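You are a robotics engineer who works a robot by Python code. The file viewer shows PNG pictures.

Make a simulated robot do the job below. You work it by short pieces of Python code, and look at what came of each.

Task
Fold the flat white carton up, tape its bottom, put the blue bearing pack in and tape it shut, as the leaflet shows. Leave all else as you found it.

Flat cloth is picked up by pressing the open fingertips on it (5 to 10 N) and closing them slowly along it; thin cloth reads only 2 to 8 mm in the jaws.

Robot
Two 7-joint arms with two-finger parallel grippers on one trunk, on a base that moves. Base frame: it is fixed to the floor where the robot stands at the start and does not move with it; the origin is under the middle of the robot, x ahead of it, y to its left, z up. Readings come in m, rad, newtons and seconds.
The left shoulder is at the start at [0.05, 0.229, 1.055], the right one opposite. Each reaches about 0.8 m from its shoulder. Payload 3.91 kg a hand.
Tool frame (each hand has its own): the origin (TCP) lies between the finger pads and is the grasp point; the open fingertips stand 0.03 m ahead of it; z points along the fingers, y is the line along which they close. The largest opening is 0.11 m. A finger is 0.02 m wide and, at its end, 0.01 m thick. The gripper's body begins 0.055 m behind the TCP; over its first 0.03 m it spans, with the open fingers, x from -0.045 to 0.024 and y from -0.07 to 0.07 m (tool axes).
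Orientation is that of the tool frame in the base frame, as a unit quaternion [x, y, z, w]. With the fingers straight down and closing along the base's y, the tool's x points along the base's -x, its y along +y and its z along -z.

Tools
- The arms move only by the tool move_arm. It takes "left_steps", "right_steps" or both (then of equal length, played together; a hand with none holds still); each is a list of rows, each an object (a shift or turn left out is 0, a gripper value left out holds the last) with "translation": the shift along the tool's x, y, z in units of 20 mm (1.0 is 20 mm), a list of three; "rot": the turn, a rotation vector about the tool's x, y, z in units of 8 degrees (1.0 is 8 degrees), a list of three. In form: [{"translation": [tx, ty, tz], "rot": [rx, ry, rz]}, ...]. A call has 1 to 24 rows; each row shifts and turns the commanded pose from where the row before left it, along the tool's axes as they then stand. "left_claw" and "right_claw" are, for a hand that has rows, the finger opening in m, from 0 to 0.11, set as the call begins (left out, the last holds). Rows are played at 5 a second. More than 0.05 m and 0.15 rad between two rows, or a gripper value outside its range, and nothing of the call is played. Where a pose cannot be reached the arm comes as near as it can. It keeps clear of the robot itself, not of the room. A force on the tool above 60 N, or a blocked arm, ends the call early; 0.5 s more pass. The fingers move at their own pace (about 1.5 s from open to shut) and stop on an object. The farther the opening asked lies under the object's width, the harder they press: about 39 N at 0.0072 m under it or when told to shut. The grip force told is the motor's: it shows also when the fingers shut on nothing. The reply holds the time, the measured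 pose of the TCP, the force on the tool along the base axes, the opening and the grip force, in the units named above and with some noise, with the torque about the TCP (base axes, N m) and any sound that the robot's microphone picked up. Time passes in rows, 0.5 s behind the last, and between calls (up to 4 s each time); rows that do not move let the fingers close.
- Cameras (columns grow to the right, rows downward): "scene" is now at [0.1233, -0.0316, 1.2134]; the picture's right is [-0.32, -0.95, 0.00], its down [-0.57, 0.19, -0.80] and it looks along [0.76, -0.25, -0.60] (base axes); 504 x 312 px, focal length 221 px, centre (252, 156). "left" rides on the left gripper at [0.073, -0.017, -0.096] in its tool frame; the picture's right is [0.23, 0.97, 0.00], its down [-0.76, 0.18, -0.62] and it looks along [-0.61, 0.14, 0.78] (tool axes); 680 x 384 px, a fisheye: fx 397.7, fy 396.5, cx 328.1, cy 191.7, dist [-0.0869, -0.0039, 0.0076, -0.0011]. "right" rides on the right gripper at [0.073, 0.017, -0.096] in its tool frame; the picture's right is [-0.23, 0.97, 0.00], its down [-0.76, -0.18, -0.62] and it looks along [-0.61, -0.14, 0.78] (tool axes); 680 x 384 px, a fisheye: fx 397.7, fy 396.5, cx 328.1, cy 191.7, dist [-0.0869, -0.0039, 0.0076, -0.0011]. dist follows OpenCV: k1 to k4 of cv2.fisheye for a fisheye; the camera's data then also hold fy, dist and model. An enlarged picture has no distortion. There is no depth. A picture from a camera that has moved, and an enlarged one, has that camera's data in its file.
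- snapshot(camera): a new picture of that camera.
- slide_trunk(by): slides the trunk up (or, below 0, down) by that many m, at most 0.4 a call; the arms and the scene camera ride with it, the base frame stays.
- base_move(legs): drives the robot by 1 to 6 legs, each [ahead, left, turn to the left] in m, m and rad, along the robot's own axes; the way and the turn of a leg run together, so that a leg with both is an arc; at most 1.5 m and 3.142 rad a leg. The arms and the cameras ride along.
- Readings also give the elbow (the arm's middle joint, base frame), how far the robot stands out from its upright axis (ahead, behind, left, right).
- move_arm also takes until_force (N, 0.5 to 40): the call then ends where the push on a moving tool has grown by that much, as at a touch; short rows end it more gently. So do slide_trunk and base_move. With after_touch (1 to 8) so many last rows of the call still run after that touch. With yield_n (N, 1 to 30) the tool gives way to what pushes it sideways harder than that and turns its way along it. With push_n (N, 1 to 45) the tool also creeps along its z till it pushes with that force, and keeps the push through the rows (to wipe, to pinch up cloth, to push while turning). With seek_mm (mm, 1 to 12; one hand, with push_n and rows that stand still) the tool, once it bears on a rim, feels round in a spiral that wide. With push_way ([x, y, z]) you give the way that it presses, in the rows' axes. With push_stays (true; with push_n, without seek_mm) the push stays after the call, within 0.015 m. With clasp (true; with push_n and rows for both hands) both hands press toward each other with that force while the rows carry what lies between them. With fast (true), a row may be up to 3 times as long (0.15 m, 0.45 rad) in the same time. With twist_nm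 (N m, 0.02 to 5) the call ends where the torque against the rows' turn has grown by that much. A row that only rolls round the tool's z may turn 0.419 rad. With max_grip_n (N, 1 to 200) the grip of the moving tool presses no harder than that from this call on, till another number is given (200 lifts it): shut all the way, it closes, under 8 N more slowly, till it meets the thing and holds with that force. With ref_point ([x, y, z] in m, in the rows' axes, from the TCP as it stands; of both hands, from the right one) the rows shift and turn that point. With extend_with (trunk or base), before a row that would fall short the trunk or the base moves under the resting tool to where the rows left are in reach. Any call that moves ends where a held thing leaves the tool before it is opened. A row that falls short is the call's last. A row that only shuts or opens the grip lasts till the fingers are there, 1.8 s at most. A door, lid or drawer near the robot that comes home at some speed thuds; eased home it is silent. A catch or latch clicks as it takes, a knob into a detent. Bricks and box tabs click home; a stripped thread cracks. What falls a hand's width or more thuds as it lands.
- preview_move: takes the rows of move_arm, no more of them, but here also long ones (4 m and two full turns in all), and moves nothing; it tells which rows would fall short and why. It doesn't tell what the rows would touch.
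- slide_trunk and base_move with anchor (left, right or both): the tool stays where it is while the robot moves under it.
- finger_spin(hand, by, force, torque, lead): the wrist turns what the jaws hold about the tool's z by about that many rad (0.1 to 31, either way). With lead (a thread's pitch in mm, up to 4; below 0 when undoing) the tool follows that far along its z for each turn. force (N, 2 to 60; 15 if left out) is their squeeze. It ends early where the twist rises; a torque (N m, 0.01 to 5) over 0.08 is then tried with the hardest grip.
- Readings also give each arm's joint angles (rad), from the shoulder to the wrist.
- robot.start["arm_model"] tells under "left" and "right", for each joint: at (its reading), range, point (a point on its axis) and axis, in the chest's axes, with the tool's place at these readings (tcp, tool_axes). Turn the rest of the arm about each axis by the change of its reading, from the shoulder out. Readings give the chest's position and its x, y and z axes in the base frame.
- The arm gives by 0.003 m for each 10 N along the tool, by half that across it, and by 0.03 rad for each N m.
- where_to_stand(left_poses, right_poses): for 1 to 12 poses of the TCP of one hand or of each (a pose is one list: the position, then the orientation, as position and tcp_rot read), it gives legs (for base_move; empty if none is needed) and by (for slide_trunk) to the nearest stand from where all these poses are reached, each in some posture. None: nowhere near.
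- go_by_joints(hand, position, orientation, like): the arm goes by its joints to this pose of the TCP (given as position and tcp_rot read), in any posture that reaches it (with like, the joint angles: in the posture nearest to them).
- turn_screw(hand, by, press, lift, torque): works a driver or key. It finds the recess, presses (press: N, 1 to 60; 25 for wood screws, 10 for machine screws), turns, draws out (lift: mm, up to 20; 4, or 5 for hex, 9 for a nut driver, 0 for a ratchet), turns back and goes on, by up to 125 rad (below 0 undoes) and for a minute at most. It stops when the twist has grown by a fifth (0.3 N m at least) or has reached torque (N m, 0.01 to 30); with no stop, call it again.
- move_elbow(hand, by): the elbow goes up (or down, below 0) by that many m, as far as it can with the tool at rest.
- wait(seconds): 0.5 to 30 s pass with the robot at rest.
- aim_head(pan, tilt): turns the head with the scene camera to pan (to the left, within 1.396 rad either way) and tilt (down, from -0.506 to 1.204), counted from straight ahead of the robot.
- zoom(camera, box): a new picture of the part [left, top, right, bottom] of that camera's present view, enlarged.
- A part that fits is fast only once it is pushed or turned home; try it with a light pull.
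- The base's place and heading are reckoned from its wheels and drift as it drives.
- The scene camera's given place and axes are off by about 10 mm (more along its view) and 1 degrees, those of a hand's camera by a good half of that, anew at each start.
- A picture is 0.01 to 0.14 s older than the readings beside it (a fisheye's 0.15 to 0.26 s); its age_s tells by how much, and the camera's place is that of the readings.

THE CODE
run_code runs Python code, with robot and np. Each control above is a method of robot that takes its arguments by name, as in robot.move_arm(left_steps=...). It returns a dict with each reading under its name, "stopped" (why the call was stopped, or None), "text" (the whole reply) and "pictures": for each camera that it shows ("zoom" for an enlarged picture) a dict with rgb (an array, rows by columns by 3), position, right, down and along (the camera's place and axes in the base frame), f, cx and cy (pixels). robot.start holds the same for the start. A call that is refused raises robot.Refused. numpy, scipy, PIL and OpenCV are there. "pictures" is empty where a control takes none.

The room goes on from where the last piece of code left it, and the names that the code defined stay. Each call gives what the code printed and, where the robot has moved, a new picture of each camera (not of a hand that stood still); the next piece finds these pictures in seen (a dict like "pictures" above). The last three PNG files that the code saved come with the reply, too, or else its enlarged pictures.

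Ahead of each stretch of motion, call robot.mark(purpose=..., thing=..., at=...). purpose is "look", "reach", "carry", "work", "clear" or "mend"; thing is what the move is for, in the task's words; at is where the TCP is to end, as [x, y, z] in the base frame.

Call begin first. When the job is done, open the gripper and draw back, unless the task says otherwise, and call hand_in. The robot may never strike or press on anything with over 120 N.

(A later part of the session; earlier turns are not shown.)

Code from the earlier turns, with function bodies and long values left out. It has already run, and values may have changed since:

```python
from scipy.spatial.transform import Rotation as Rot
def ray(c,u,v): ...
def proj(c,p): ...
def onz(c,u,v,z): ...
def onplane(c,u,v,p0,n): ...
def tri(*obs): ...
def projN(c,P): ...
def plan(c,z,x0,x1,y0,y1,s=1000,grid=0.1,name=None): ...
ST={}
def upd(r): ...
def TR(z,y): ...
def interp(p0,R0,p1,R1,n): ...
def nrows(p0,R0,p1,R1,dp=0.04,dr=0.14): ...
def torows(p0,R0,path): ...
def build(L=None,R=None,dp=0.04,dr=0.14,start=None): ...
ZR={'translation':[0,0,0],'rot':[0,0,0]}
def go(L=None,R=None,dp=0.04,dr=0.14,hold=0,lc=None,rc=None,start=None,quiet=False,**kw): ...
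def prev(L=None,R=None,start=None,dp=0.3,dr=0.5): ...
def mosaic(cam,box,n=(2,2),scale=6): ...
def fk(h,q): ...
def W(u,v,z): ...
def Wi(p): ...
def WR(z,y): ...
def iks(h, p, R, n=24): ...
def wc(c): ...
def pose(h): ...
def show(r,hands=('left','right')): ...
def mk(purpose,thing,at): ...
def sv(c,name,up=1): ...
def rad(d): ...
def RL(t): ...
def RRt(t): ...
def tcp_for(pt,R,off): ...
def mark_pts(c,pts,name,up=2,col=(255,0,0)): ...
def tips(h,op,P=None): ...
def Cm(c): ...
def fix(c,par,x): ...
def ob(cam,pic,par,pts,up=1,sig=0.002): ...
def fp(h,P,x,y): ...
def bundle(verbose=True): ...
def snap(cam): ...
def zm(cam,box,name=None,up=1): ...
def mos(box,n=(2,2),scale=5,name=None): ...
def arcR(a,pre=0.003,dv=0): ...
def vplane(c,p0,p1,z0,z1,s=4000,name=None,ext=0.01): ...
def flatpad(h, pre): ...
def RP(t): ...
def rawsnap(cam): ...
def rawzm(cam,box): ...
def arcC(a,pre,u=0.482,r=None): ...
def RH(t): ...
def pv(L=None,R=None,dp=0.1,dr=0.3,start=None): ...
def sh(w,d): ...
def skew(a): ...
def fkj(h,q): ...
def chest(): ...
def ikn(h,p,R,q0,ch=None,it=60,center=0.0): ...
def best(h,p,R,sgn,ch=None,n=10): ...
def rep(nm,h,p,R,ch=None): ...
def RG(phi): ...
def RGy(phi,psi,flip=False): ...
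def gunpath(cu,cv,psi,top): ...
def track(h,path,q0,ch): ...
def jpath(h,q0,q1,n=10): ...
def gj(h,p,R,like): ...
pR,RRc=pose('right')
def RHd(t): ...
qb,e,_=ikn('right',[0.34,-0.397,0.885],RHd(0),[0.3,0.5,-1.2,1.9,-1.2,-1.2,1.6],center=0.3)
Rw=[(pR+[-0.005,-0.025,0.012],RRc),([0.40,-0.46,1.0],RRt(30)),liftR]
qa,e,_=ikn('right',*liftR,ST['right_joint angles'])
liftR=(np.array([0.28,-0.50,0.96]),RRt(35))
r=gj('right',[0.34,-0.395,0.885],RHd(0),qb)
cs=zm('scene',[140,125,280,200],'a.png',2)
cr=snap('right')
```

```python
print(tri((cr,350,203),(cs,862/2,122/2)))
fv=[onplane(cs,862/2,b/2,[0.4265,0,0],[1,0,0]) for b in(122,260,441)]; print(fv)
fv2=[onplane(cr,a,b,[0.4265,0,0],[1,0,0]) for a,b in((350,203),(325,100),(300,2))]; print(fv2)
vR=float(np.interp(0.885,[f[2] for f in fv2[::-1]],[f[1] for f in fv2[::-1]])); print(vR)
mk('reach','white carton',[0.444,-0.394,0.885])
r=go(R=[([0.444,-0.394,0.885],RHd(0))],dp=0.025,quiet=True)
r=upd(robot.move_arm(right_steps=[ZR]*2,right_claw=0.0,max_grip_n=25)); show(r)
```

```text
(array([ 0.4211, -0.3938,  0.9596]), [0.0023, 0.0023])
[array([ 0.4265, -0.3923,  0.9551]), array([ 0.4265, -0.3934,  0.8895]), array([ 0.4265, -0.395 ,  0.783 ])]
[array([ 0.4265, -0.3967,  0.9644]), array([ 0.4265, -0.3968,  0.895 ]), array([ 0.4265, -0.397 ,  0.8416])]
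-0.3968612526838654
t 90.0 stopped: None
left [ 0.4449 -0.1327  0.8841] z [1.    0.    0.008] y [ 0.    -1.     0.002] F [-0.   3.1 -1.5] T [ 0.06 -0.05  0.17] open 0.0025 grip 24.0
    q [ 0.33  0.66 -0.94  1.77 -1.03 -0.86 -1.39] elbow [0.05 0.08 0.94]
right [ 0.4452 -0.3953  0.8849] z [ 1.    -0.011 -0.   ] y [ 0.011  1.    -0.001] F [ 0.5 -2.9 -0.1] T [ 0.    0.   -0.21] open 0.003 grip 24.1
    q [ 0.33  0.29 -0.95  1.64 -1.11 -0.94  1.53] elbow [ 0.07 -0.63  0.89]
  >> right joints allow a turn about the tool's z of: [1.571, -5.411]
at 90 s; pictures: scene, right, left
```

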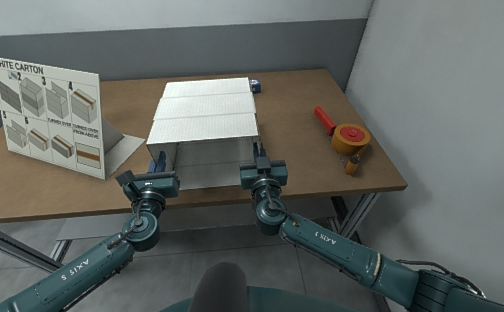

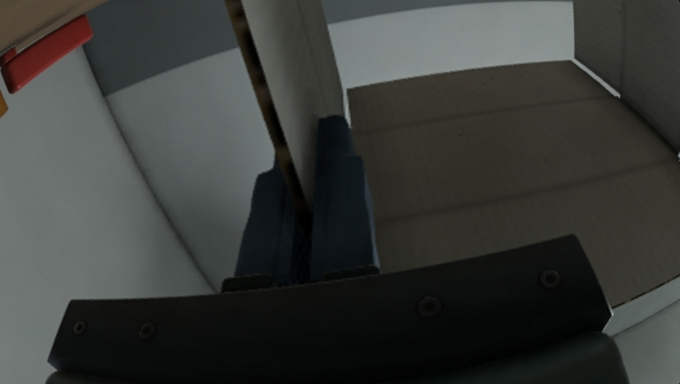

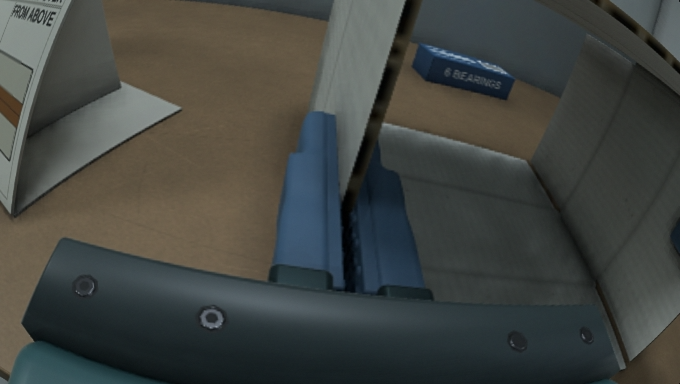

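```python
mk('carry','white carton',[0.445,-0.264,0.985])
r=upd(robot.slide_trunk(by=0.10)); show(r); print(chest())
pL,RL0=pose('left'); pR,RR0=pose('right'); M0=(pL+pR)/2
ex=np.array([0,0.0012,0])
def both(M,t,psi):
    Q=Rot.from_euler('z',rad(psi))*Rot.from_euler('y',rad(t)); M=np.array(M)
    return (M+Q.apply(pL-M0+ex),Q*RL0),(M+Q.apply(pR-M0-ex),Q*RR0)
key=[(0,0,M0),(20,0,[0.43,-0.275,1.0]),(45,0,[0.39,-0.30,1.06]),(65,10,[0.36,-0.32,1.08]),(82,35,[0.34,-0.335,1.075]),(90,65,[0.335,-0.34,1.065]),(90,90,[0.335,-0.34,1.06])]
Lw=[];Rw=[]
for (t0,p0,m0),(t1,p1,m1) in zip(key[:-1],key[1:]):
    n=int(np.ceil(np.hypot(t1-t0,p1-p0)/8.2))
    for k in range(1,n+1):
        s=k/n; a,b=both(np.array(m0)*(1-s)+np.array(m1)*s,t0+(t1-t0)*s,p0+(p1-p0)*s); Lw.append(a);Rw.append(b)
print(len(Lw)); print(pv(L=Lw,R=Rw))
for h,w in(('left',Lw),('right',Rw)):
    er,ms,el,qs=track(h,w,ST[h+'_joint angles'],chest()); print(h,er,ms.min()); print(qs[::3].round(2)); print(el[::3].round(2))
```

```text
t 91.8 stopped: None
left [ 0.4444 -0.1334  0.9816] z [1.    0.003 0.004] y [ 0.003 -1.     0.002] F [-0.1  3.2 -0.7] T [0.04 0.02 0.25] open 0.0025 grip 24.4
    q [ 0.34  0.67 -0.95  1.78 -1.02 -0.86 -1.4 ] elbow [0.05 0.08 1.04]
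right [ 0.4448 -0.397   0.9841] z [ 1.    -0.01  -0.006] y [0.01 1.   0.  ] F [ 0.3 -3.8 -1. ] T [-0.02  0.12 -0.26] open 0.003 grip 23.5
    q [ 0.34  0.29 -0.96  1.65 -1.09 -0.95  1.52] elbow [ 0.07 -0.63  0.99]
(array([-0.0936, -0.329 ,  1.2691]), array([[ 0.9999, -0.0034,  0.0002],
       [ 0.0034,  0.9999,  0.0001],
       [-0.0002,  0.    ,  1.    ]]))
22
every row is in reach [n=22]
left 2.5582810627454156e-05 0.3154666645928339
[[ 0.37  0.7  -0.95  1.87 -0.78 -0.9  -1.58]
 [ 0.63  0.8  -1.09  2.08 -0.13 -1.18 -1.85]
 [ 1.09  0.83 -1.32  2.19  0.49 -1.45 -1.83]
 [ 1.64  0.72 -1.71  2.18  1.12 -1.5  -1.47]
 [ 1.78  0.59 -1.81  2.18  1.45 -1.48 -1.06]
 [ 1.76  0.49 -1.79  2.18  1.59 -1.43 -0.6 ]
 [ 1.72  0.37 -1.76  2.16  1.61 -1.39 -0.12]
 [ 1.71  0.21 -1.75  2.07  1.62 -1.38  0.27]]
[[ 0.05  0.09  1.04]
 [ 0.1   0.11  1.09]
 [ 0.16  0.12  1.17]
 [ 0.2   0.09  1.28]
 [ 0.22  0.06  1.32]
 [ 0.23  0.03  1.32]
 [ 0.25 -0.01  1.31]
 [ 0.26 -0.05  1.31]]
right 4.805650192222917e-05 0.2138761929058799
[[ 0.33  0.31 -0.91  1.75 -0.87 -0.98  1.32]
 [ 0.37  0.3  -0.8   1.98 -0.35 -1.28  0.9 ]
 [ 0.49  0.24 -0.64  2.12  0.   -1.75  0.68]
 [ 1.36  0.71 -1.37  2.01  1.06 -1.5   1.1 ]
 [ 1.57  0.63 -1.59  1.72  1.44 -1.39  0.61]
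 [ 1.61  0.43 -1.66  1.41  1.6  -1.44  0.11]
 [ 1.6   0.23 -1.68  1.15  1.63 -1.49 -0.32]
 [ 1.58  0.08 -1.66  1.    1.62 -1.5  -0.65]]
[[ 0.07 -0.64  0.99]
 [ 0.08 -0.64  0.99]
 [ 0.11 -0.62  1.01]
 [ 0.2  -0.74  1.22]
 [ 0.22 -0.72  1.27]
 [ 0.25 -0.67  1.28]
 [ 0.26 -0.61  1.28]
 [ 0.27 -0.56  1.27]]
at 92 s; pictures: scene, right, left
```

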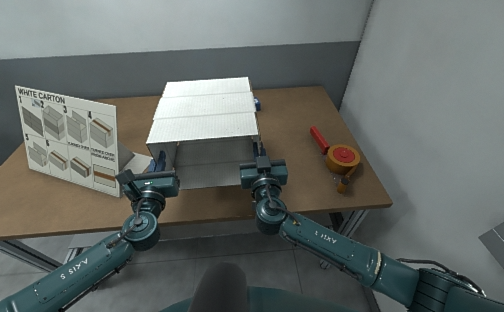

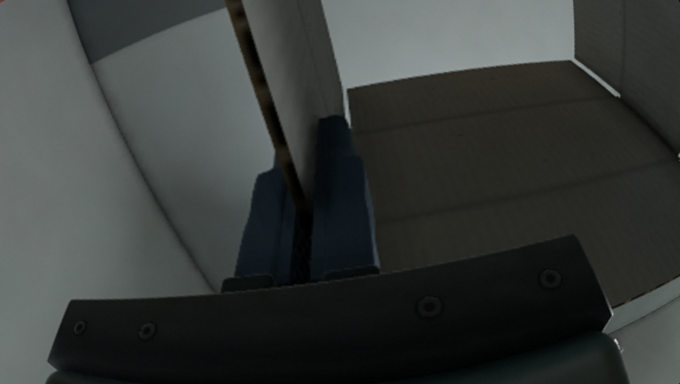

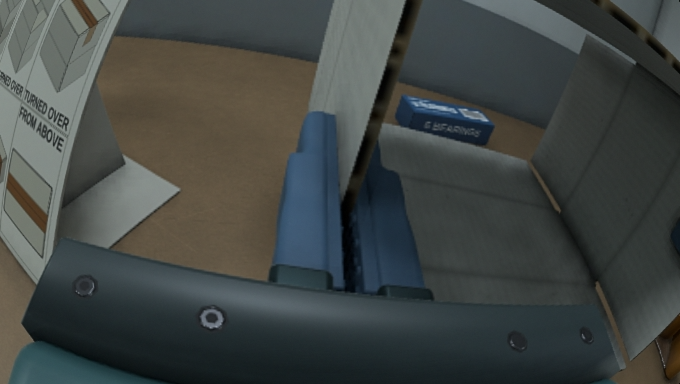

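```python
mk('carry','white carton',[0.335,-0.34,1.06])
r=go(L=Lw,R=Rw,dr=0.149,dp=0.045,hold=2)
```

```text
t 97.0 stopped: None
left [ 0.2007 -0.3408  1.062 ] z [ 0.012  0.008 -1.   ] y [1.    0.003 0.012] F [ 4.3 -0.7 -0.5] T [ 0.04 -0.28  0.1 ] open 0.0025 grip 24.4
    q [ 1.34  0.22 -1.46  2.08  1.4  -1.74  0.26] elbow [ 0.26 -0.05  1.21]
right [ 0.4651 -0.3341  1.0604] z [ 0.004  0.001 -1.   ] y [-1.    -0.011 -0.004] F [-4.   0.8 -1. ] T [ 0.01  0.29 -0.11] open 0.003 grip 23.3
    q [ 1.32  0.04 -1.17  1.    1.14 -1.74 -0.71] elbow [ 0.26 -0.55  1.21]
  >> left joints allow a turn about the tool's z of: [3.142, -2.793]
  >> right joints allow a turn about the tool's z of: [4.014, -2.269]
at 97 s; pictures: scene, right, left
```

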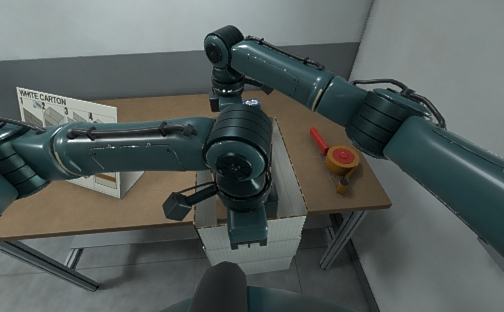

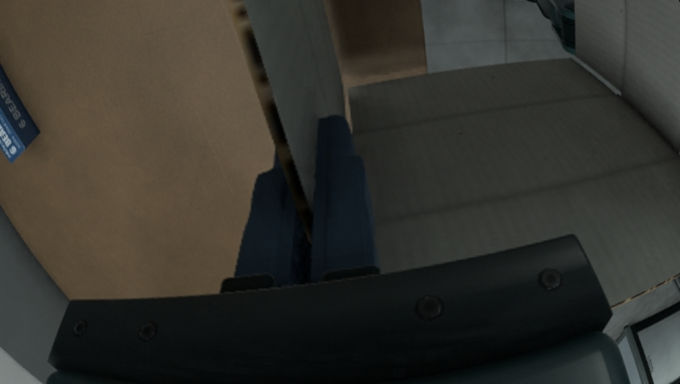

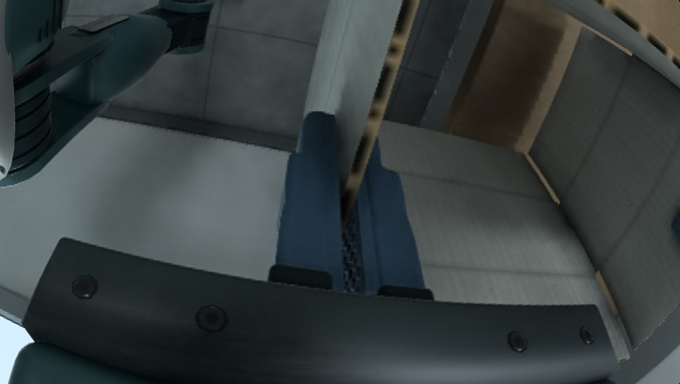

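```python
mk('carry','white carton',[0.523,-0.34,1.035])
r=upd(robot.base_move(legs=[[0.19,0,0]])); print(chest())
pL,RLc=pose('left'); pR,RRc=pose('right')
r=go(L=[(pL+[0.001,0,-0.016],RLc)],R=[(pR+[-0.001,0,-0.016],RRc)],dp=0.008,quiet=True)
pL,RLc=pose('left'); pR,RRc=pose('right')
r=go(L=[(pL+[0,0,-0.02],RLc)],R=[(pR+[0,0,-0.02],RRc)],dp=0.002,until_force=3)
```

```text
(array([ 0.0959, -0.3278,  1.2753]), array([[ 1.    , -0.005 ,  0.0005],
       [ 0.005 ,  1.    ,  0.    ],
       [-0.0005,  0.    ,  1.    ]]))
t 101.2 stopped: stopped in row 4 (left hand): the force on the tool changed by as much as was asked; the commanded pose now lies on the row's line, as far along as the tool got
left [ 0.3885 -0.3388  1.0432] z [ 0.005  0.007 -1.   ] y [1.    0.004 0.005] F [-2.5 -0.3  1.7] T [-0.03  0.11  0.04] open 0.0025 grip 24.2
    q [ 1.3   0.23 -1.49  2.07  1.34 -1.72  0.24] elbow [ 0.44 -0.05  1.2 ]
right [ 0.6525 -0.3332  1.0386] z [ 0.009  0.002 -1.   ] y [-1.    -0.009 -0.009] F [ 2.2  0.3 -1.1] T [ 0.04 -0.16 -0.08] open 0.003 grip 23.8
    q [ 1.28  0.04 -1.18  1.01  1.12 -1.71 -0.7 ] elbow [ 0.45 -0.55  1.19]
  >> left joints allow a turn about the tool's z of: [3.142, -2.793]
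  >> right joints allow a turn about the tool's z of: [4.189, -2.269]
  >> stopped in row 4 (left hand): the force on the tool changed by as much as was asked; the commanded pose now lies on the row's line, as far along as the tool got
at 101 s; pictures: scene, right, left
```

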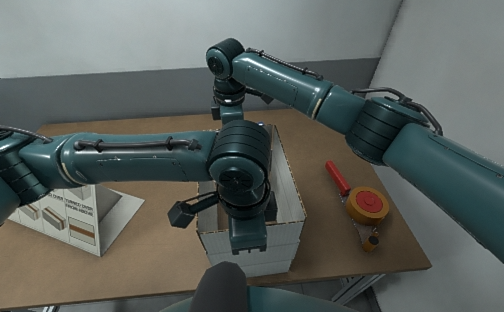

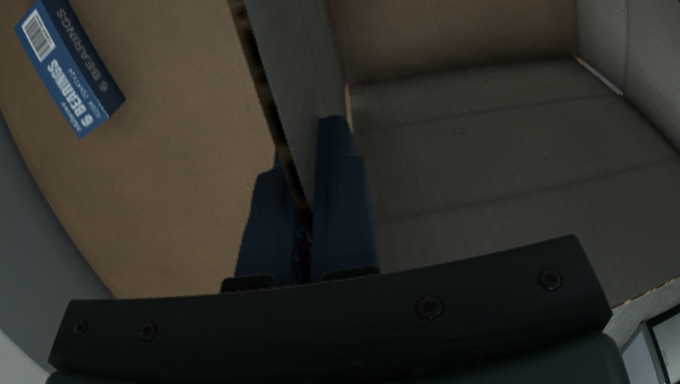

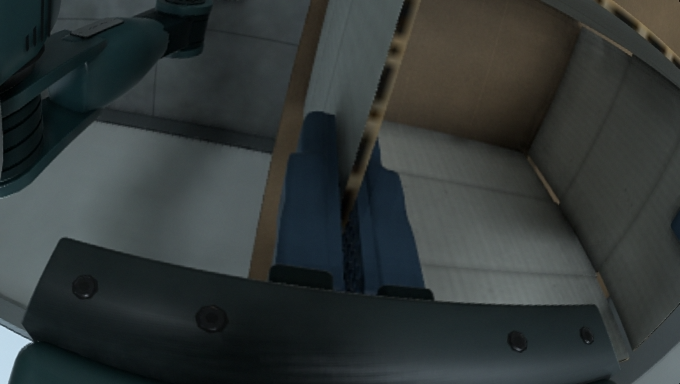

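```python
cs=zm('scene',[185,185,335,300],'a.png',2); cr=snap('right'); cl=snap('left'); sv(cr,'b.png',1.6); sv(cl,'c.png',1.6)
```

```text
at 101 s; pictures: a.png, b.png, c.png
```

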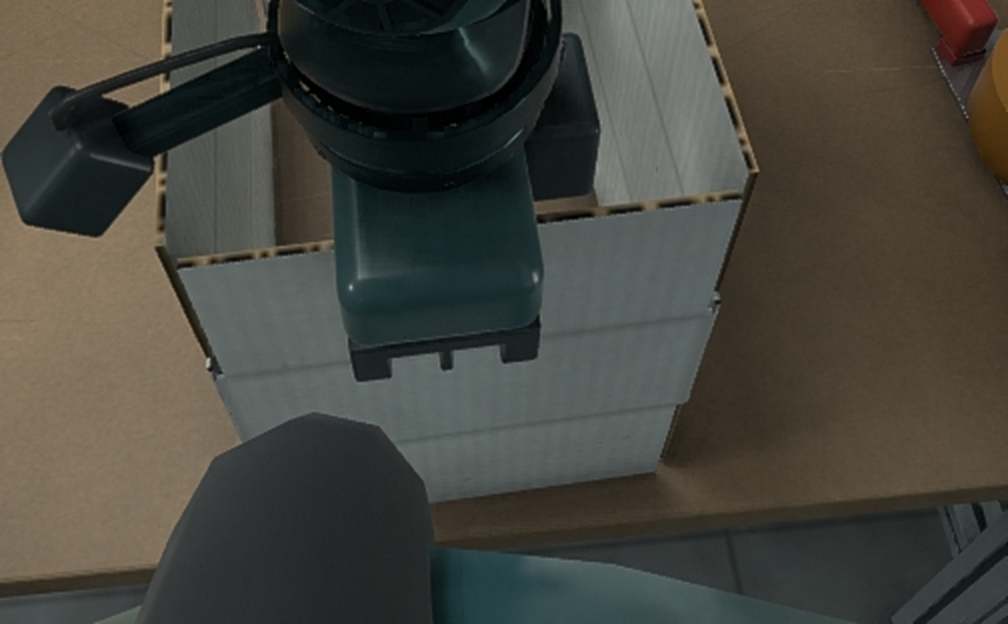

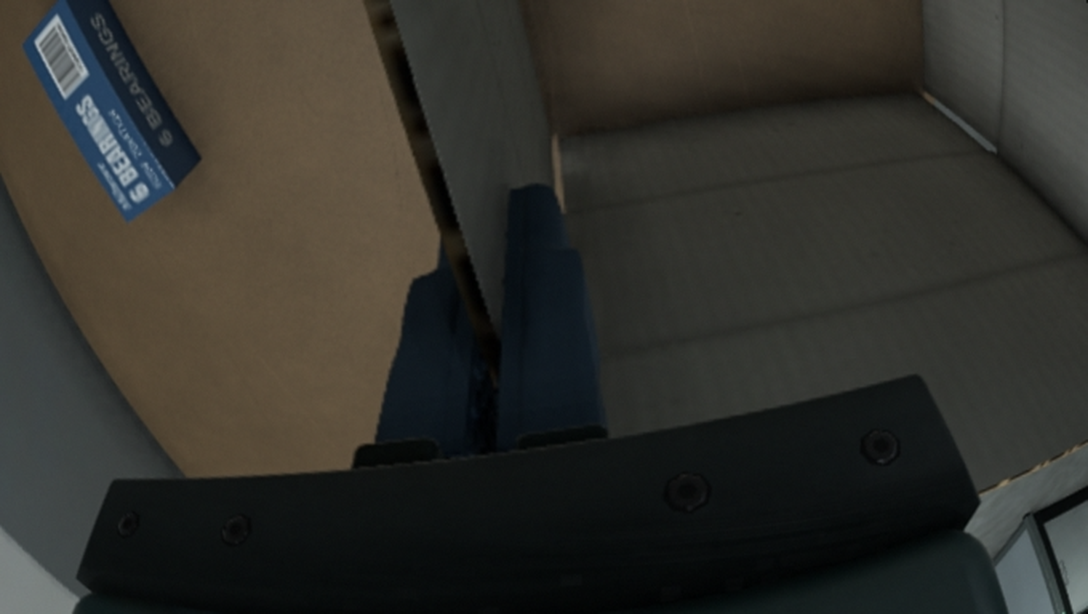

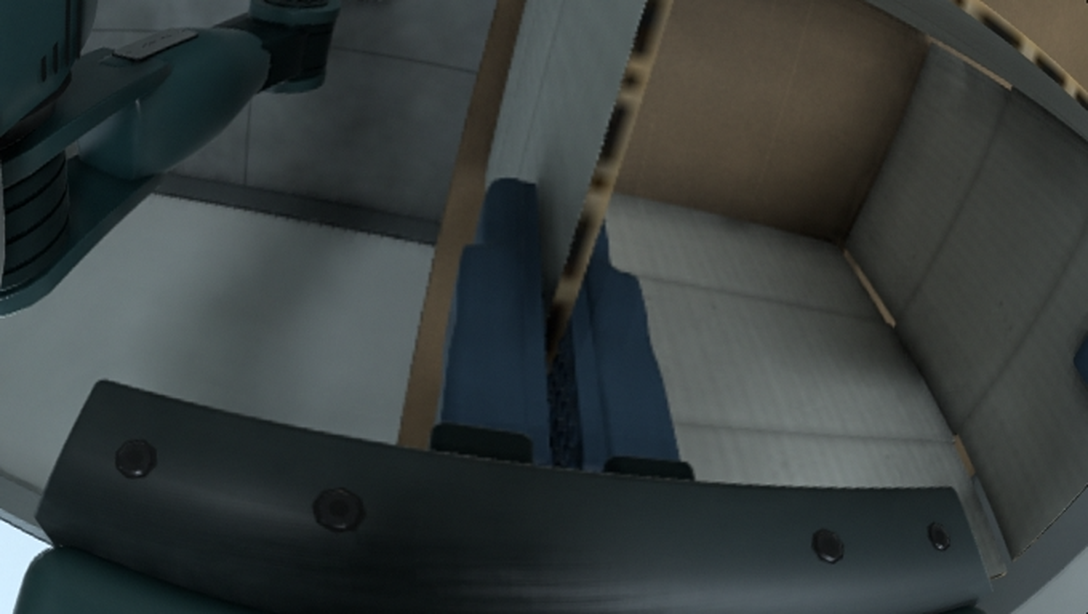

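```python
for n,(a,b) in dict(shortTopL=(180,268),shortTopR=(741,198),longTopL=(158,247),longTopR=(758,171),hingeL=(221,378),hingeR=(713,313),lowhingeR=(688,402),botR=(655,472),botlongR=(666,461)).items():
    print(n,onplane(cs,a/2,b/2,[0.387 if 'long' not in n else 0.392,0,0],[1,0,0]))
print('table edge',onz(cs,700/2,510/2,.78),onz(cs,50/2,580/2,.78))
print('far bottom',onz(cl,838/1.6,243/1.6,.78),onz(cl,925/1.6,36/1.6,.78),onz(cr,556/1.6,135/1.6,.78),onz(cr,920/1.6,92/1.6,.78))
sn=snap('scene'); print('hub',onz(sn,370,199,.838))
```

```text
shortTopL [ 0.387  -0.2616  1.0568]
shortTopR [ 0.387  -0.4331  1.0605]
longTopL [ 0.392  -0.2557  1.0617]
longTopR [ 0.392  -0.4388  1.0669]
hingeL [ 0.387  -0.2603  0.9686]
hingeR [ 0.387  -0.437   0.9732]
lowhingeR [ 0.387  -0.4396  0.8825]
botR [ 0.387  -0.4355  0.7918]
botlongR [ 0.392  -0.4424  0.7885]
table edge [ 0.3716 -0.4548  0.78  ] [ 0.3784 -0.1546  0.78  ]
far bottom [ 0.6471 -0.4326  0.78  ] [ 0.644  -0.2573  0.78  ] [ 0.6485 -0.2573  0.78  ] [ 0.3919 -0.262   0.78  ]
hub [ 0.5415 -0.7154  0.838 ]
at 101 s; pictures: none, as the robot has not moved
```

```python
CU,CV,HZ=0.5205,-0.347,0.968
RVr=TR([0,0,-1],[-1,0,0]); RVl=TR([0,0,-1],[1,0,0])
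def shortpath(side,b,op,r=0.07,v=None,hz=None,cu=None):
    # TCP for a vertical hand whose outer pad tip pushes the short flap (side=+1 far, -1 near) at fold angle b
    hz=hz or HZ; cu=cu or CU; b_=rad(b); hu=cu+side*0.1305
    du=-r*np.sin(b_)+0.003*np.cos(b_); dz=r*np.cos(b_)+0.003*np.sin(b_)
    if b>90: du-=0.007*min(1,(b-90)/15)
    return np.array([hu+side*(du-op/2),v,hz+dz+0.0295])
mk('work','white carton',shortpath(1,100,0.04,v=-0.3345))
pR,_=pose('right')
r=upd(robot.move_arm(right_steps=[ZR],right_claw=0.04))
wp=[([0.652,-0.3345,1.066],RVr)]+[(shortpath(1,b,0.04,v=-0.3345),RVr) for b in(0,12,24,36,48,60,72,84,95)]
r=go(R=wp,hold=4,dp=0.02); show(r,('left',))
```

```text
t 105.1 stopped: None
right [ 0.5604 -0.3363  0.9989] z [ 0.003  0.003 -1.   ] y [-1.    -0.001 -0.003] F [2.4 0.8 3.9] T [ 0.06 -0.19 -0.03] open 0.0403 grip 1.8
    q [ 1.13  0.22 -1.26  1.48  1.12 -1.71 -0.4 ] elbow [ 0.43 -0.6   1.15]
  >> right joints allow a turn about the tool's z of: [3.665, -2.618]
t 105.1 stopped: None
left [ 0.388  -0.3403  1.0434] z [ 0.002  0.007 -1.   ] y [1.    0.003 0.002] F [-3.  -0.7  0. ] T [ 0.05  0.25 -0.02] open 0.0025 grip 24.0
    q [ 1.3   0.23 -1.5   2.07  1.34 -1.71  0.24] elbow [ 0.44 -0.05  1.2 ]
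  >> right joints allow a turn about the tool's z of: [3.665, -2.618]
at 105 s; pictures: scene, right
```

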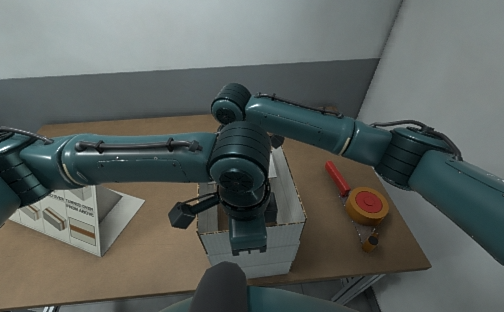

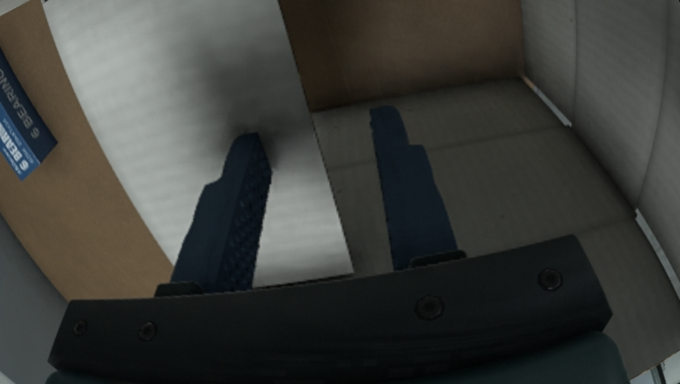

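```python
wp=[(shortpath(1,b,0.04,v=-0.3345),RVr) for b in(105,115,125,135)]
mk('work','white carton',wp[-1][0])
r=go(R=wp,hold=0,dp=0.006,until_force=6)
cr=snap('right'); sv(cr,'a.png'); sv(snap('left'),'b.png')
```

```text
t 108.0 stopped: None
right [ 0.5716 -0.3342  0.9481] z [ 0.002  0.001 -1.   ] y [-1.    -0.001 -0.002] F [-0.4  0.2  3.1] T [ 0.02 -0.14  0.01] open 0.0398 grip 0.1
    q [ 1.08  0.18 -1.31  1.36  1.06 -1.61 -0.47] elbow [ 0.42 -0.59  1.14]
  >> right joints allow a turn about the tool's z of: [4.014, -2.618]
at 108 s; pictures: scene, right, a.png, b.png
```

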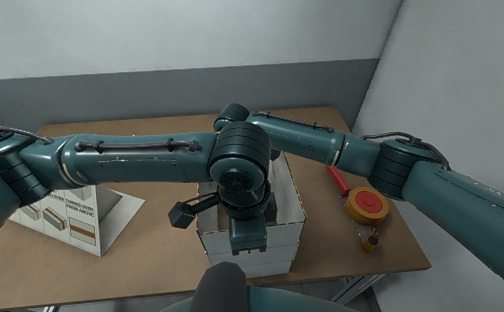

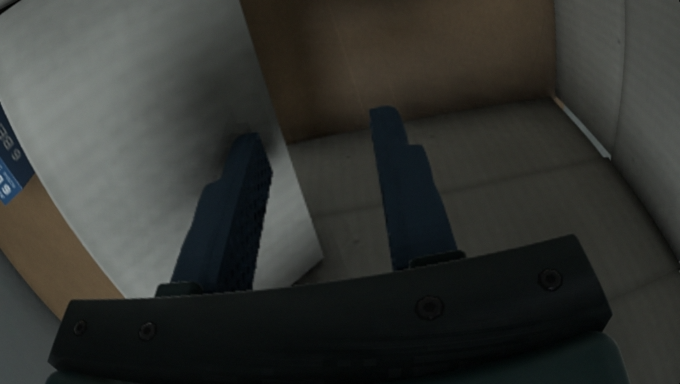

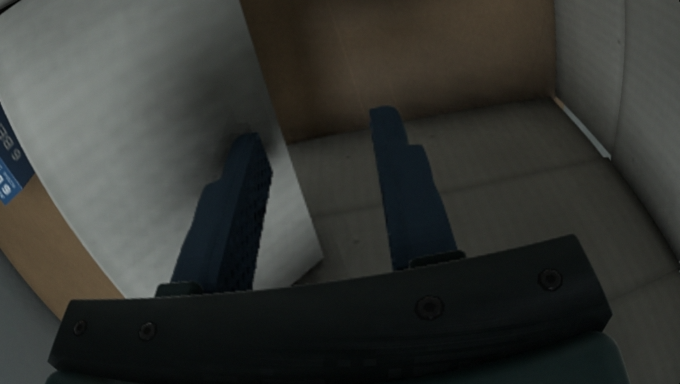

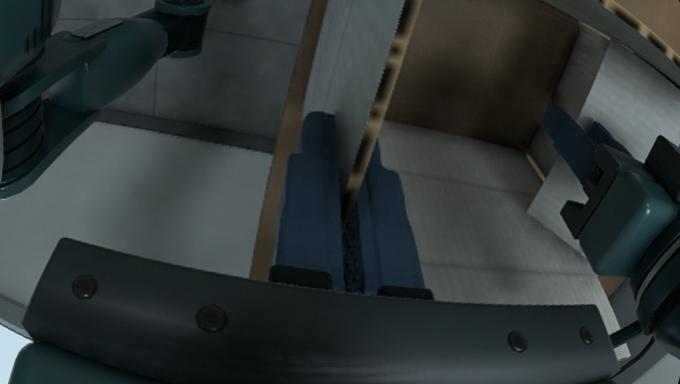

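```python
wp=[(shortpath(1,b,0.04,v=-0.3345),RVr) for b in(120,105,90,75,62)]
mk('clear','white carton',wp[-1][0])
r=go(R=wp,hold=3,dp=0.02)
cl=snap('left'); sv(cl,'b.png',1.5)
```

```text
t 109.7 stopped: None
right [ 0.5706 -0.3349  1.0313] z [-0.009 -0.008 -1.   ] y [-1.    -0.001  0.009] F [ 0.2 -0.3 -0.4] T [-0.02 -0.02 -0.03] open 0.0398 grip 0.1
    q [ 1.21  0.19 -1.24  1.44  1.18 -1.78 -0.41] elbow [ 0.44 -0.6   1.17]
  >> right joints allow a turn about the tool's z of: [3.491, -2.618]
at 110 s; pictures: scene, right, b.png
```

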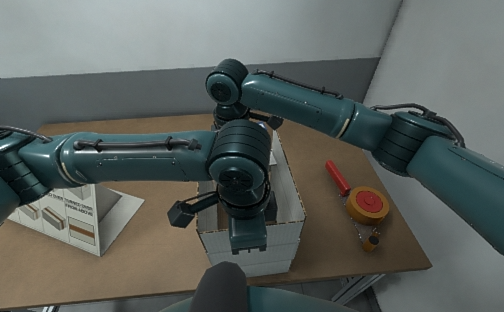

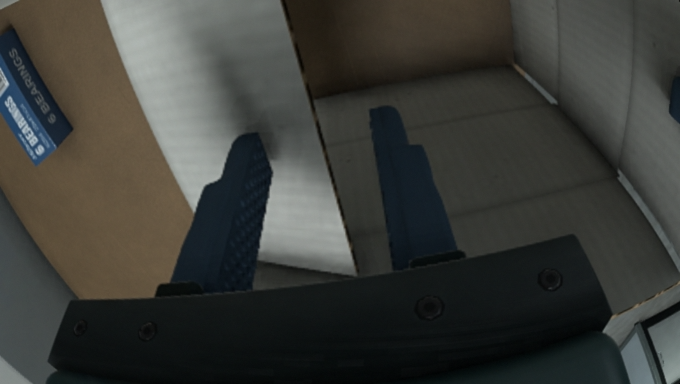

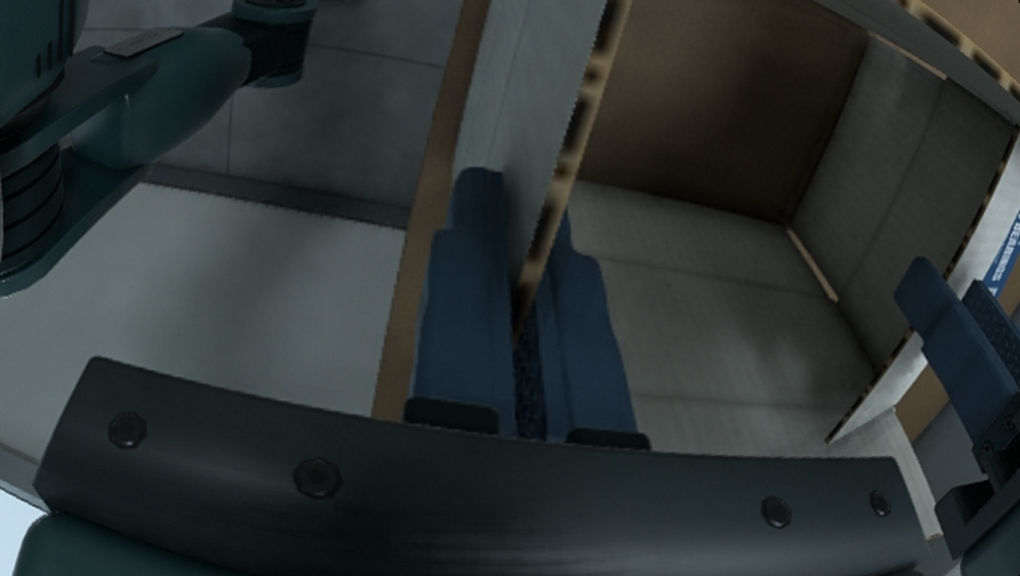

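```python
cr=snap('right')
def ang(p,side=1): return np.degrees(np.arctan2(-side*(p[0]-(CU+side*0.1305)),p[2]-HZ)),np.hypot(p[0]-(CU+side*0.1305),p[2]-HZ)
p=onplane(cl,826/1.5,443/1.5,[0,-0.432,0],[0,1,0]); print(p,ang(p))
p=onplane(cl,893/1.5,408/1.5,[0,-0.432,0],[0,1,0]); print('hinge',p)
p=onplane(cr,356,276,[0,-0.261,0],[0,1,0]); print(p,ang(p))
zm('right',[200,90,360,250]);
```

```text
[ 0.5722 -0.432   0.9971] (np.float64(69.71857826689211), np.float64(0.08401090015516323))
hinge [ 0.6491 -0.432   0.9703]
[ 0.5712 -0.261   1.0057] (np.float64(64.74061437306985), np.float64(0.08825657358302635))
at 110 s; pictures: 278_zoom.png
```

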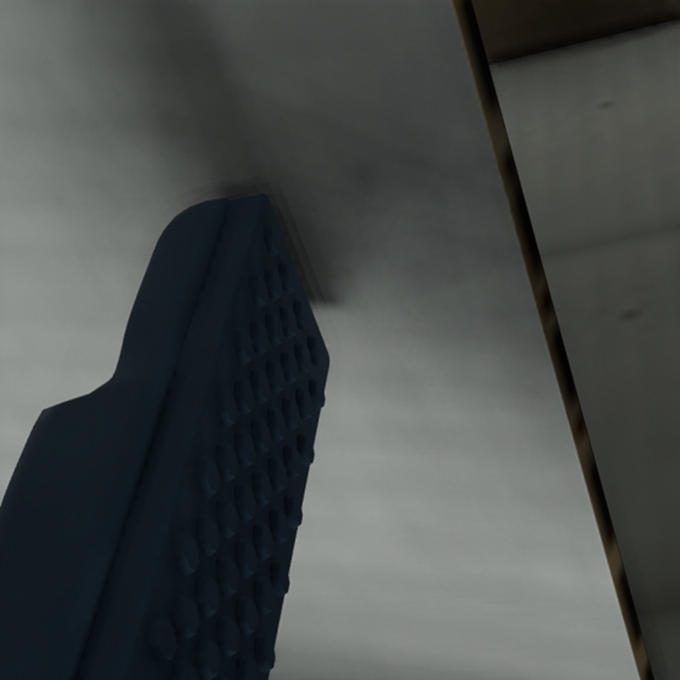

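```python
mk('work','white carton',[0.649,-0.3345,0.9475])
r=go(R=[([0.575,-0.3345,1.047],RVr),([0.6305,-0.3345,1.047],RVr)],rc=0.075,dp=0.025,quiet=True)
r=go(R=[([0.6305,-0.3345,0.9475],RVr),([0.649,-0.3345,0.9475],RVr)],dp=0.015,hold=2)
r=upd(robot.move_arm(right_steps=[ZR]*4,right_claw=0.0,max_grip_n=10)); show(r)
sv(snap('left'),'b.png',1.5)
```

```text
t 113.5 stopped: None
right [ 0.6498 -0.3331  0.949 ] z [ 0.004  0.001 -1.   ] y [-1.    -0.004 -0.004] F [-2.2  0.2  2.2] T [-0.04  0.13  0.  ] open 0.0752 grip 0.8
    q [ 1.17  0.02 -1.27  0.9   1.08 -1.53 -0.74] elbow [ 0.44 -0.54  1.16]
  >> right joints allow a turn about the tool's z of: [4.189, -2.269]
t 119.3 stopped: None
left [ 0.3898 -0.3398  1.0425] z [ 0.008  0.009 -1.   ] y [1.    0.003 0.008] F [-0.6 -0.6 -0.2] T [-0.01  0.02 -0.08] open 0.0025 grip 24.0
    q [ 1.3   0.23 -1.5   2.07  1.34 -1.71  0.24] elbow [ 0.44 -0.05  1.19]
right [ 0.6504 -0.3338  0.9481] z [ 0.004  0.001 -1.   ] y [-1.     0.001 -0.004] F [-0.5  1.   0.3] T [0.01 0.07 0.02] open 0.0102 grip 14.0
    q [ 1.18  0.02 -1.3   0.89  1.1  -1.52 -0.74] elbow [ 0.44 -0.54  1.16]
  >> right joints allow a turn about the tool's z of: [4.189, -2.269]
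at 119 s; pictures: scene, right, b.png
```

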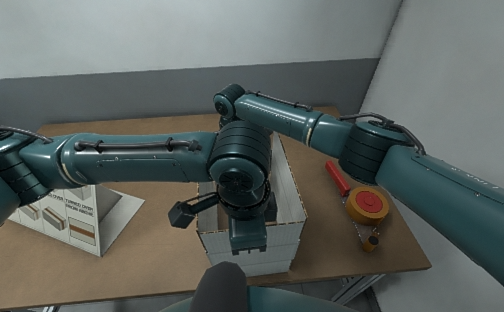

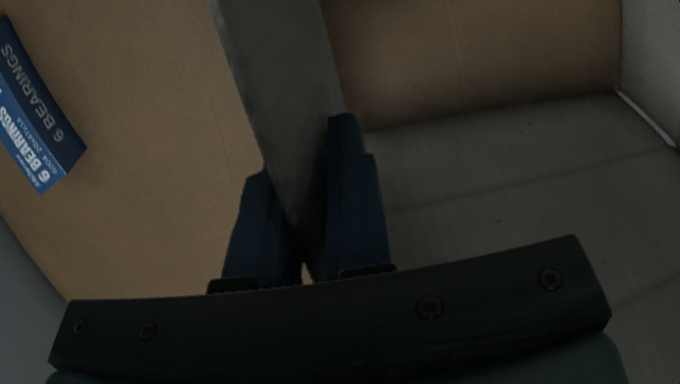

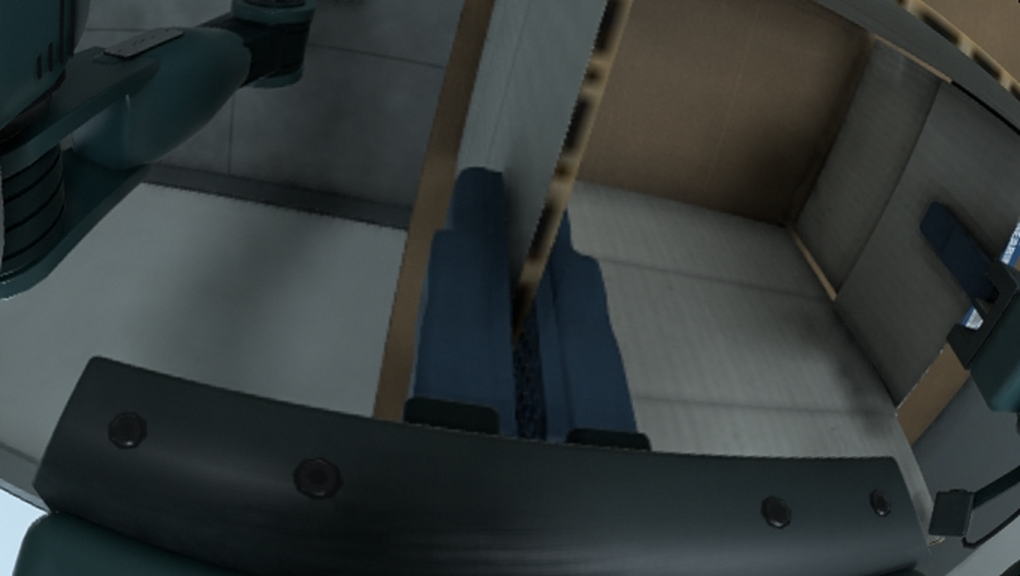

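```python
mk('clear','white carton',[0.635,-0.3345,1.035])
r=go(R=[([0.645,-0.3345,0.955],RVr),([0.635,-0.3345,0.985],RVr),([0.635,-0.3345,1.035],RVr)],rc=0.06,dp=0.015,hold=2)
cl=snap('left'); sv(cl,'b.png',1.5)
```

```text
t 121.4 stopped: None
right [ 0.6357 -0.3355  1.0354] z [ 0.006 -0.    -1.   ] y [-1.     0.001 -0.006] F [ 1.  -0.4 -0.1] T [-0.02  0.    0.02] open 0.0597 grip 0.1
    q [ 1.27  0.09 -1.22  1.12  1.16 -1.71 -0.62] elbow [ 0.45 -0.57  1.19]
  >> right joints allow a turn about the tool's z of: [3.84, -2.269]
at 121 s; pictures: scene, right, b.png
```

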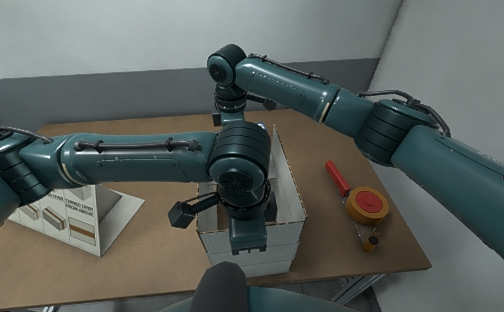

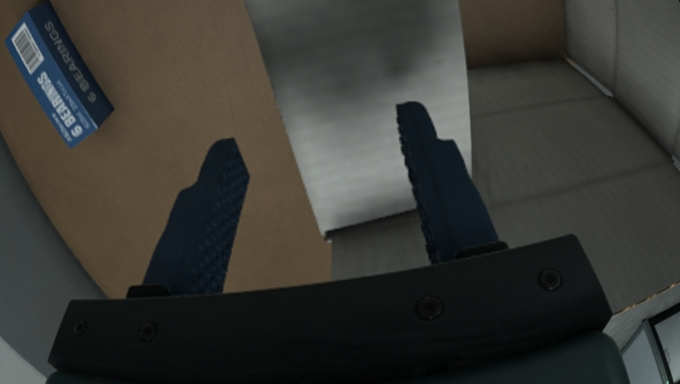

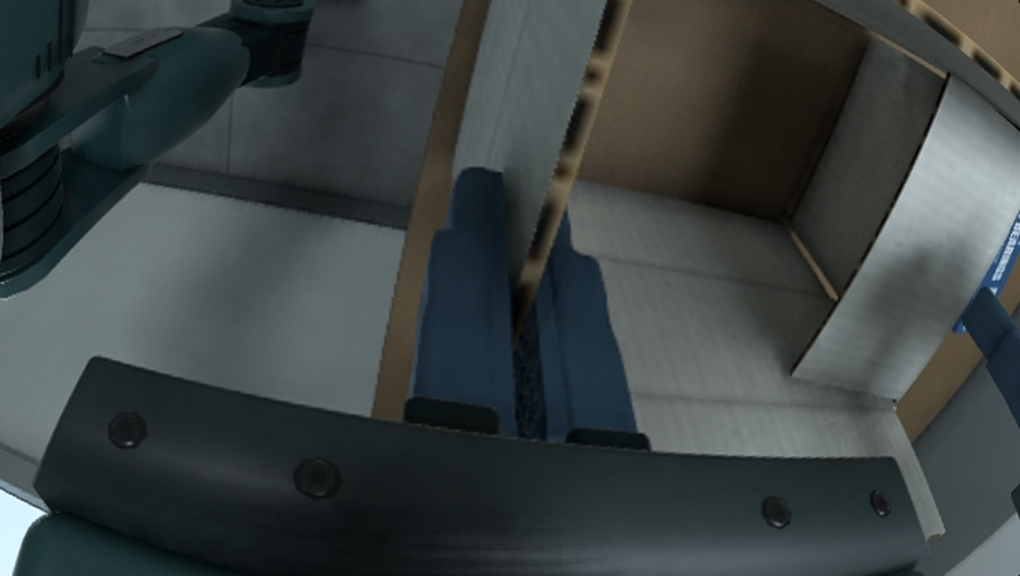

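```python
p=onplane(cl,792/1.5,372/1.5,[0,-0.432,0],[0,1,0]); print(p,ang(p))
p=onplane(cl,893/1.5,402/1.5,[0,-0.432,0],[0,1,0]); print('hinge',p)
print('long hinge',onplane(cl,680/1.5,397/1.5,[0,-0.435,0],[0,1,0]))
print(ST['time'])
```

```text
[ 0.5672 -0.432   0.9496] (np.float64(102.38018203811696), np.float64(0.08581651369900023))
hinge [ 0.6489 -0.432   0.9659]
long hinge [ 0.4921 -0.435   0.9717]
121.4
at 121 s; pictures: none, as the robot has not moved
```

```python
HZ=0.967
mk('work','white carton',[0.649,-0.3345,0.951])
r=go(R=[([0.640,-0.3345,0.99],RVr),([0.649,-0.3345,0.951],RVr)],rc=0.035,dp=0.02,quiet=True)
r=upd(robot.move_arm(right_steps=[ZR]*2,right_claw=0.0,max_grip_n=18)); show(r,('right',))
mk('work','white carton',shortpath(-1,162,0.04,v=-0.359))
r=upd(robot.move_arm(left_steps=[ZR],left_claw=0.04))
wp=[([0.389,-0.352,1.066],RVl)]+[(shortpath(-1,b,0.04,v=-0.359),RVl) for b in(0,12,24,36,48,60,72,84,96,108,120,132)]
r=go(L=wp,hold=2,dp=0.02); show(r,('right',))
```

```text
t 125.6 stopped: None
right [ 0.6491 -0.3352  0.9509] z [-0.003  0.    -1.   ] y [-1.    -0.001  0.003] F [ 2.  -0.5 -0.2] T [-0.04  0.04 -0.01] open 0.0092 grip 21.0
    q [ 1.17  0.02 -1.27  0.9   1.08 -1.54 -0.74] elbow [ 0.43 -0.54  1.16]
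  >> right joints allow a turn about the tool's z of: [4.189, -2.269]
t 129.9 stopped: None
left [ 0.4725 -0.3595  0.9537] z [-0.003 -0.003 -1.   ] y [ 1.    -0.001 -0.003] F [-0.3  0.1  3.5] T [-0.03  0.14  0.01] open 0.0395 grip 0.2
    q [ 1.22  0.18 -1.61  1.67  1.22 -1.5  -0.07] elbow [ 0.43 -0.06  1.17]
  >> left joints allow a turn about the tool's z of: [2.967, -3.491]
t 129.9 stopped: None
right [ 0.6478 -0.3343  0.9514] z [-0.006 -0.002 -1.   ] y [-1.    -0.003  0.006] F [ 2.   0.2 -0.4] T [-0.08  0.05  0.03] open 0.0092 grip 20.9
    q [ 1.18  0.03 -1.31  0.9   1.12 -1.52 -0.74] elbow [ 0.44 -0.54  1.16]
  >> left joints allow a turn about the tool's z of: [2.967, -3.491]
at 130 s; pictures: scene, right, left
```

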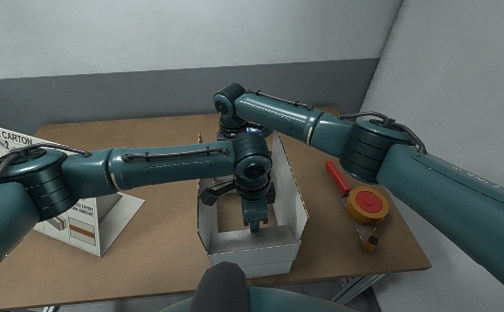

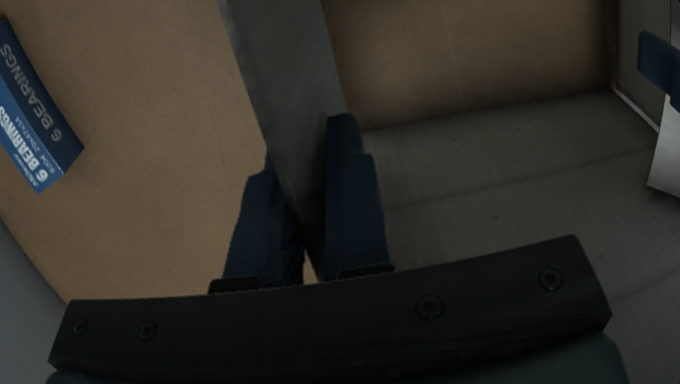

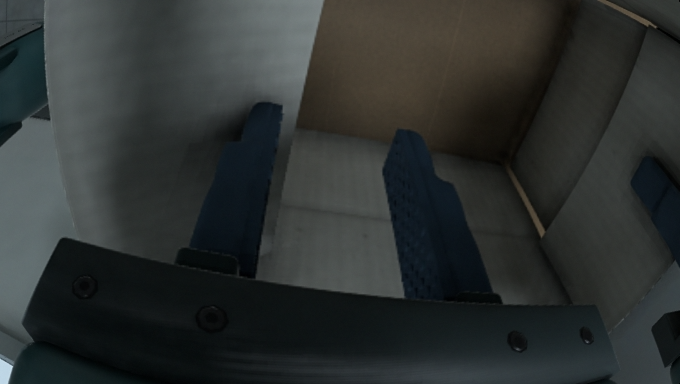

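```python
wp=[(shortpath(-1,b,0.04,r=rr,v=-0.359),RVl) for b,rr in((140,.066),(148,.064),(155,.063),(162,.063))]
r=go(L=wp,hold=2,dp=0.02)
cr=snap('right'); sv(cr,'a.png')
mk('clear','white carton',[0.46,-0.359,1.03])
r=go(L=[([0.452,-0.359,0.96],RVl),([0.46,-0.359,1.03],RVl)],hold=2,dp=0.02)
cr=snap('right'); cl=snap('left'); cs=zm('scene',[185,185,335,300],'b.png',2)
```

```text
t 131.2 stopped: None
left [ 0.4409 -0.3582  0.9352] z [ 0.006  0.008 -1.   ] y [1.    0.003 0.006] F [ 3.3 -0.8 -1.8] T [-0.01 -0.13 -0.02] open 0.0392 grip 0.0
    q [ 1.18  0.18 -1.65  1.75  1.15 -1.5   0.03] elbow [ 0.43 -0.06  1.15]
  >> left joints allow a turn about the tool's z of: [3.142, -3.316]
t 132.9 stopped: None
left [ 0.4571 -0.359   1.0307] z [-0.001  0.002 -1.   ] y [ 1.     0.001 -0.001] F [-0.4 -0.8 -0.5] T [-0.02  0.04  0.  ] open 0.0398 grip 0.0
    q [ 1.32  0.19 -1.49  1.8   1.33 -1.66  0.02] elbow [ 0.44 -0.06  1.2 ]
  >> left joints allow a turn about the tool's z of: [1.92, -3.142]
at 133 s; pictures: scene, left, a.png, b.png
```

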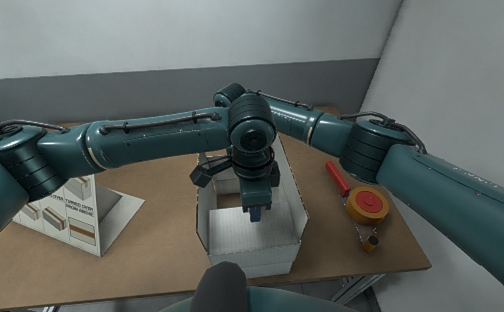

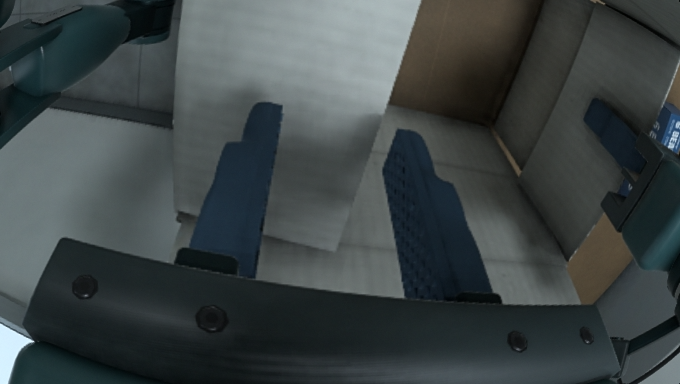

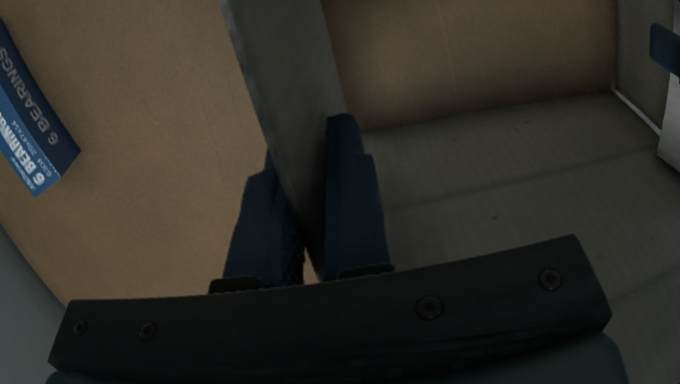

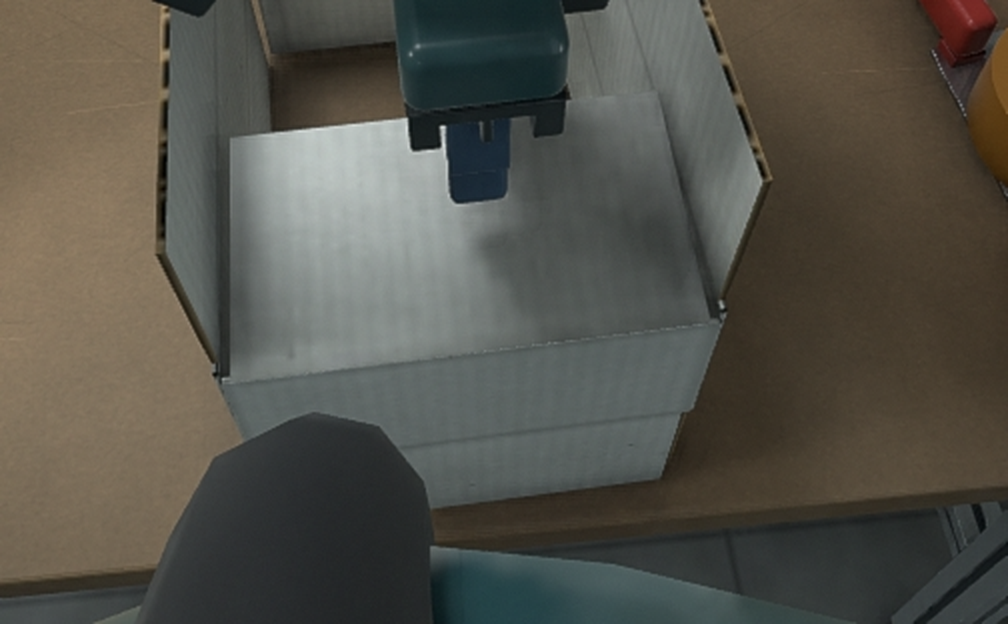

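```python
print('tip',tri((cl,336,250),(cs,658/2,92/2)),'hinge',tri((cl,176,212),(cs,716/2,320/2)))
for n,(a,b,z) in dict(longTopL=(160,254,1.062),longTopR=(768,180,1.062),hL=(222,381,.969),hR=(720,320,.969),tipL=(230,138,.97),tipR=(658,92,.97),botR=(660,479,.783)).items(): print(n,onz(cs,a/2,b/2,z))
def RLf(t,back=0): # left hand, jaws across the seam, camera toward me; fingers lean to the right by t, ahead by back
    return Rot.from_euler('y',-rad(back))*Rot.from_euler('x',-rad(t))*TR([0,0,-1],[0,1,0])
def RRf(t): # right hand, jaws along the seam, camera outward; fingers lean to the left by t
    return Rot.from_euler('x',rad(t))*RVr
print(RLf(30).as_matrix(),RRf(30).as_matrix())
```

```text
tip (array([ 0.4752, -0.4366,  0.98  ]), [0.001, 0.001]) hinge (array([ 0.386 , -0.4384,  0.9701]), [0.0001, 0.0001])
longTopL [ 0.3902 -0.2563  1.062 ]
longTopR [ 0.3918 -0.443   1.062 ]
hL [ 0.3862 -0.2606  0.969 ]
hR [ 0.3863 -0.4402  0.969 ]
tipL [ 0.4823 -0.2619  0.97  ]
tipR [ 0.4823 -0.4396  0.97  ]
botR [ 0.3864 -0.4389  0.783 ]
[[-1.     0.     0.   ]
 [ 0.     0.866 -0.5  ]
 [-0.    -0.5   -0.866]] [[ 0.    -1.     0.   ]
 [-0.866  0.     0.5  ]
 [-0.5    0.    -0.866]]
at 133 s; pictures: none, as the robot has not moved
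```

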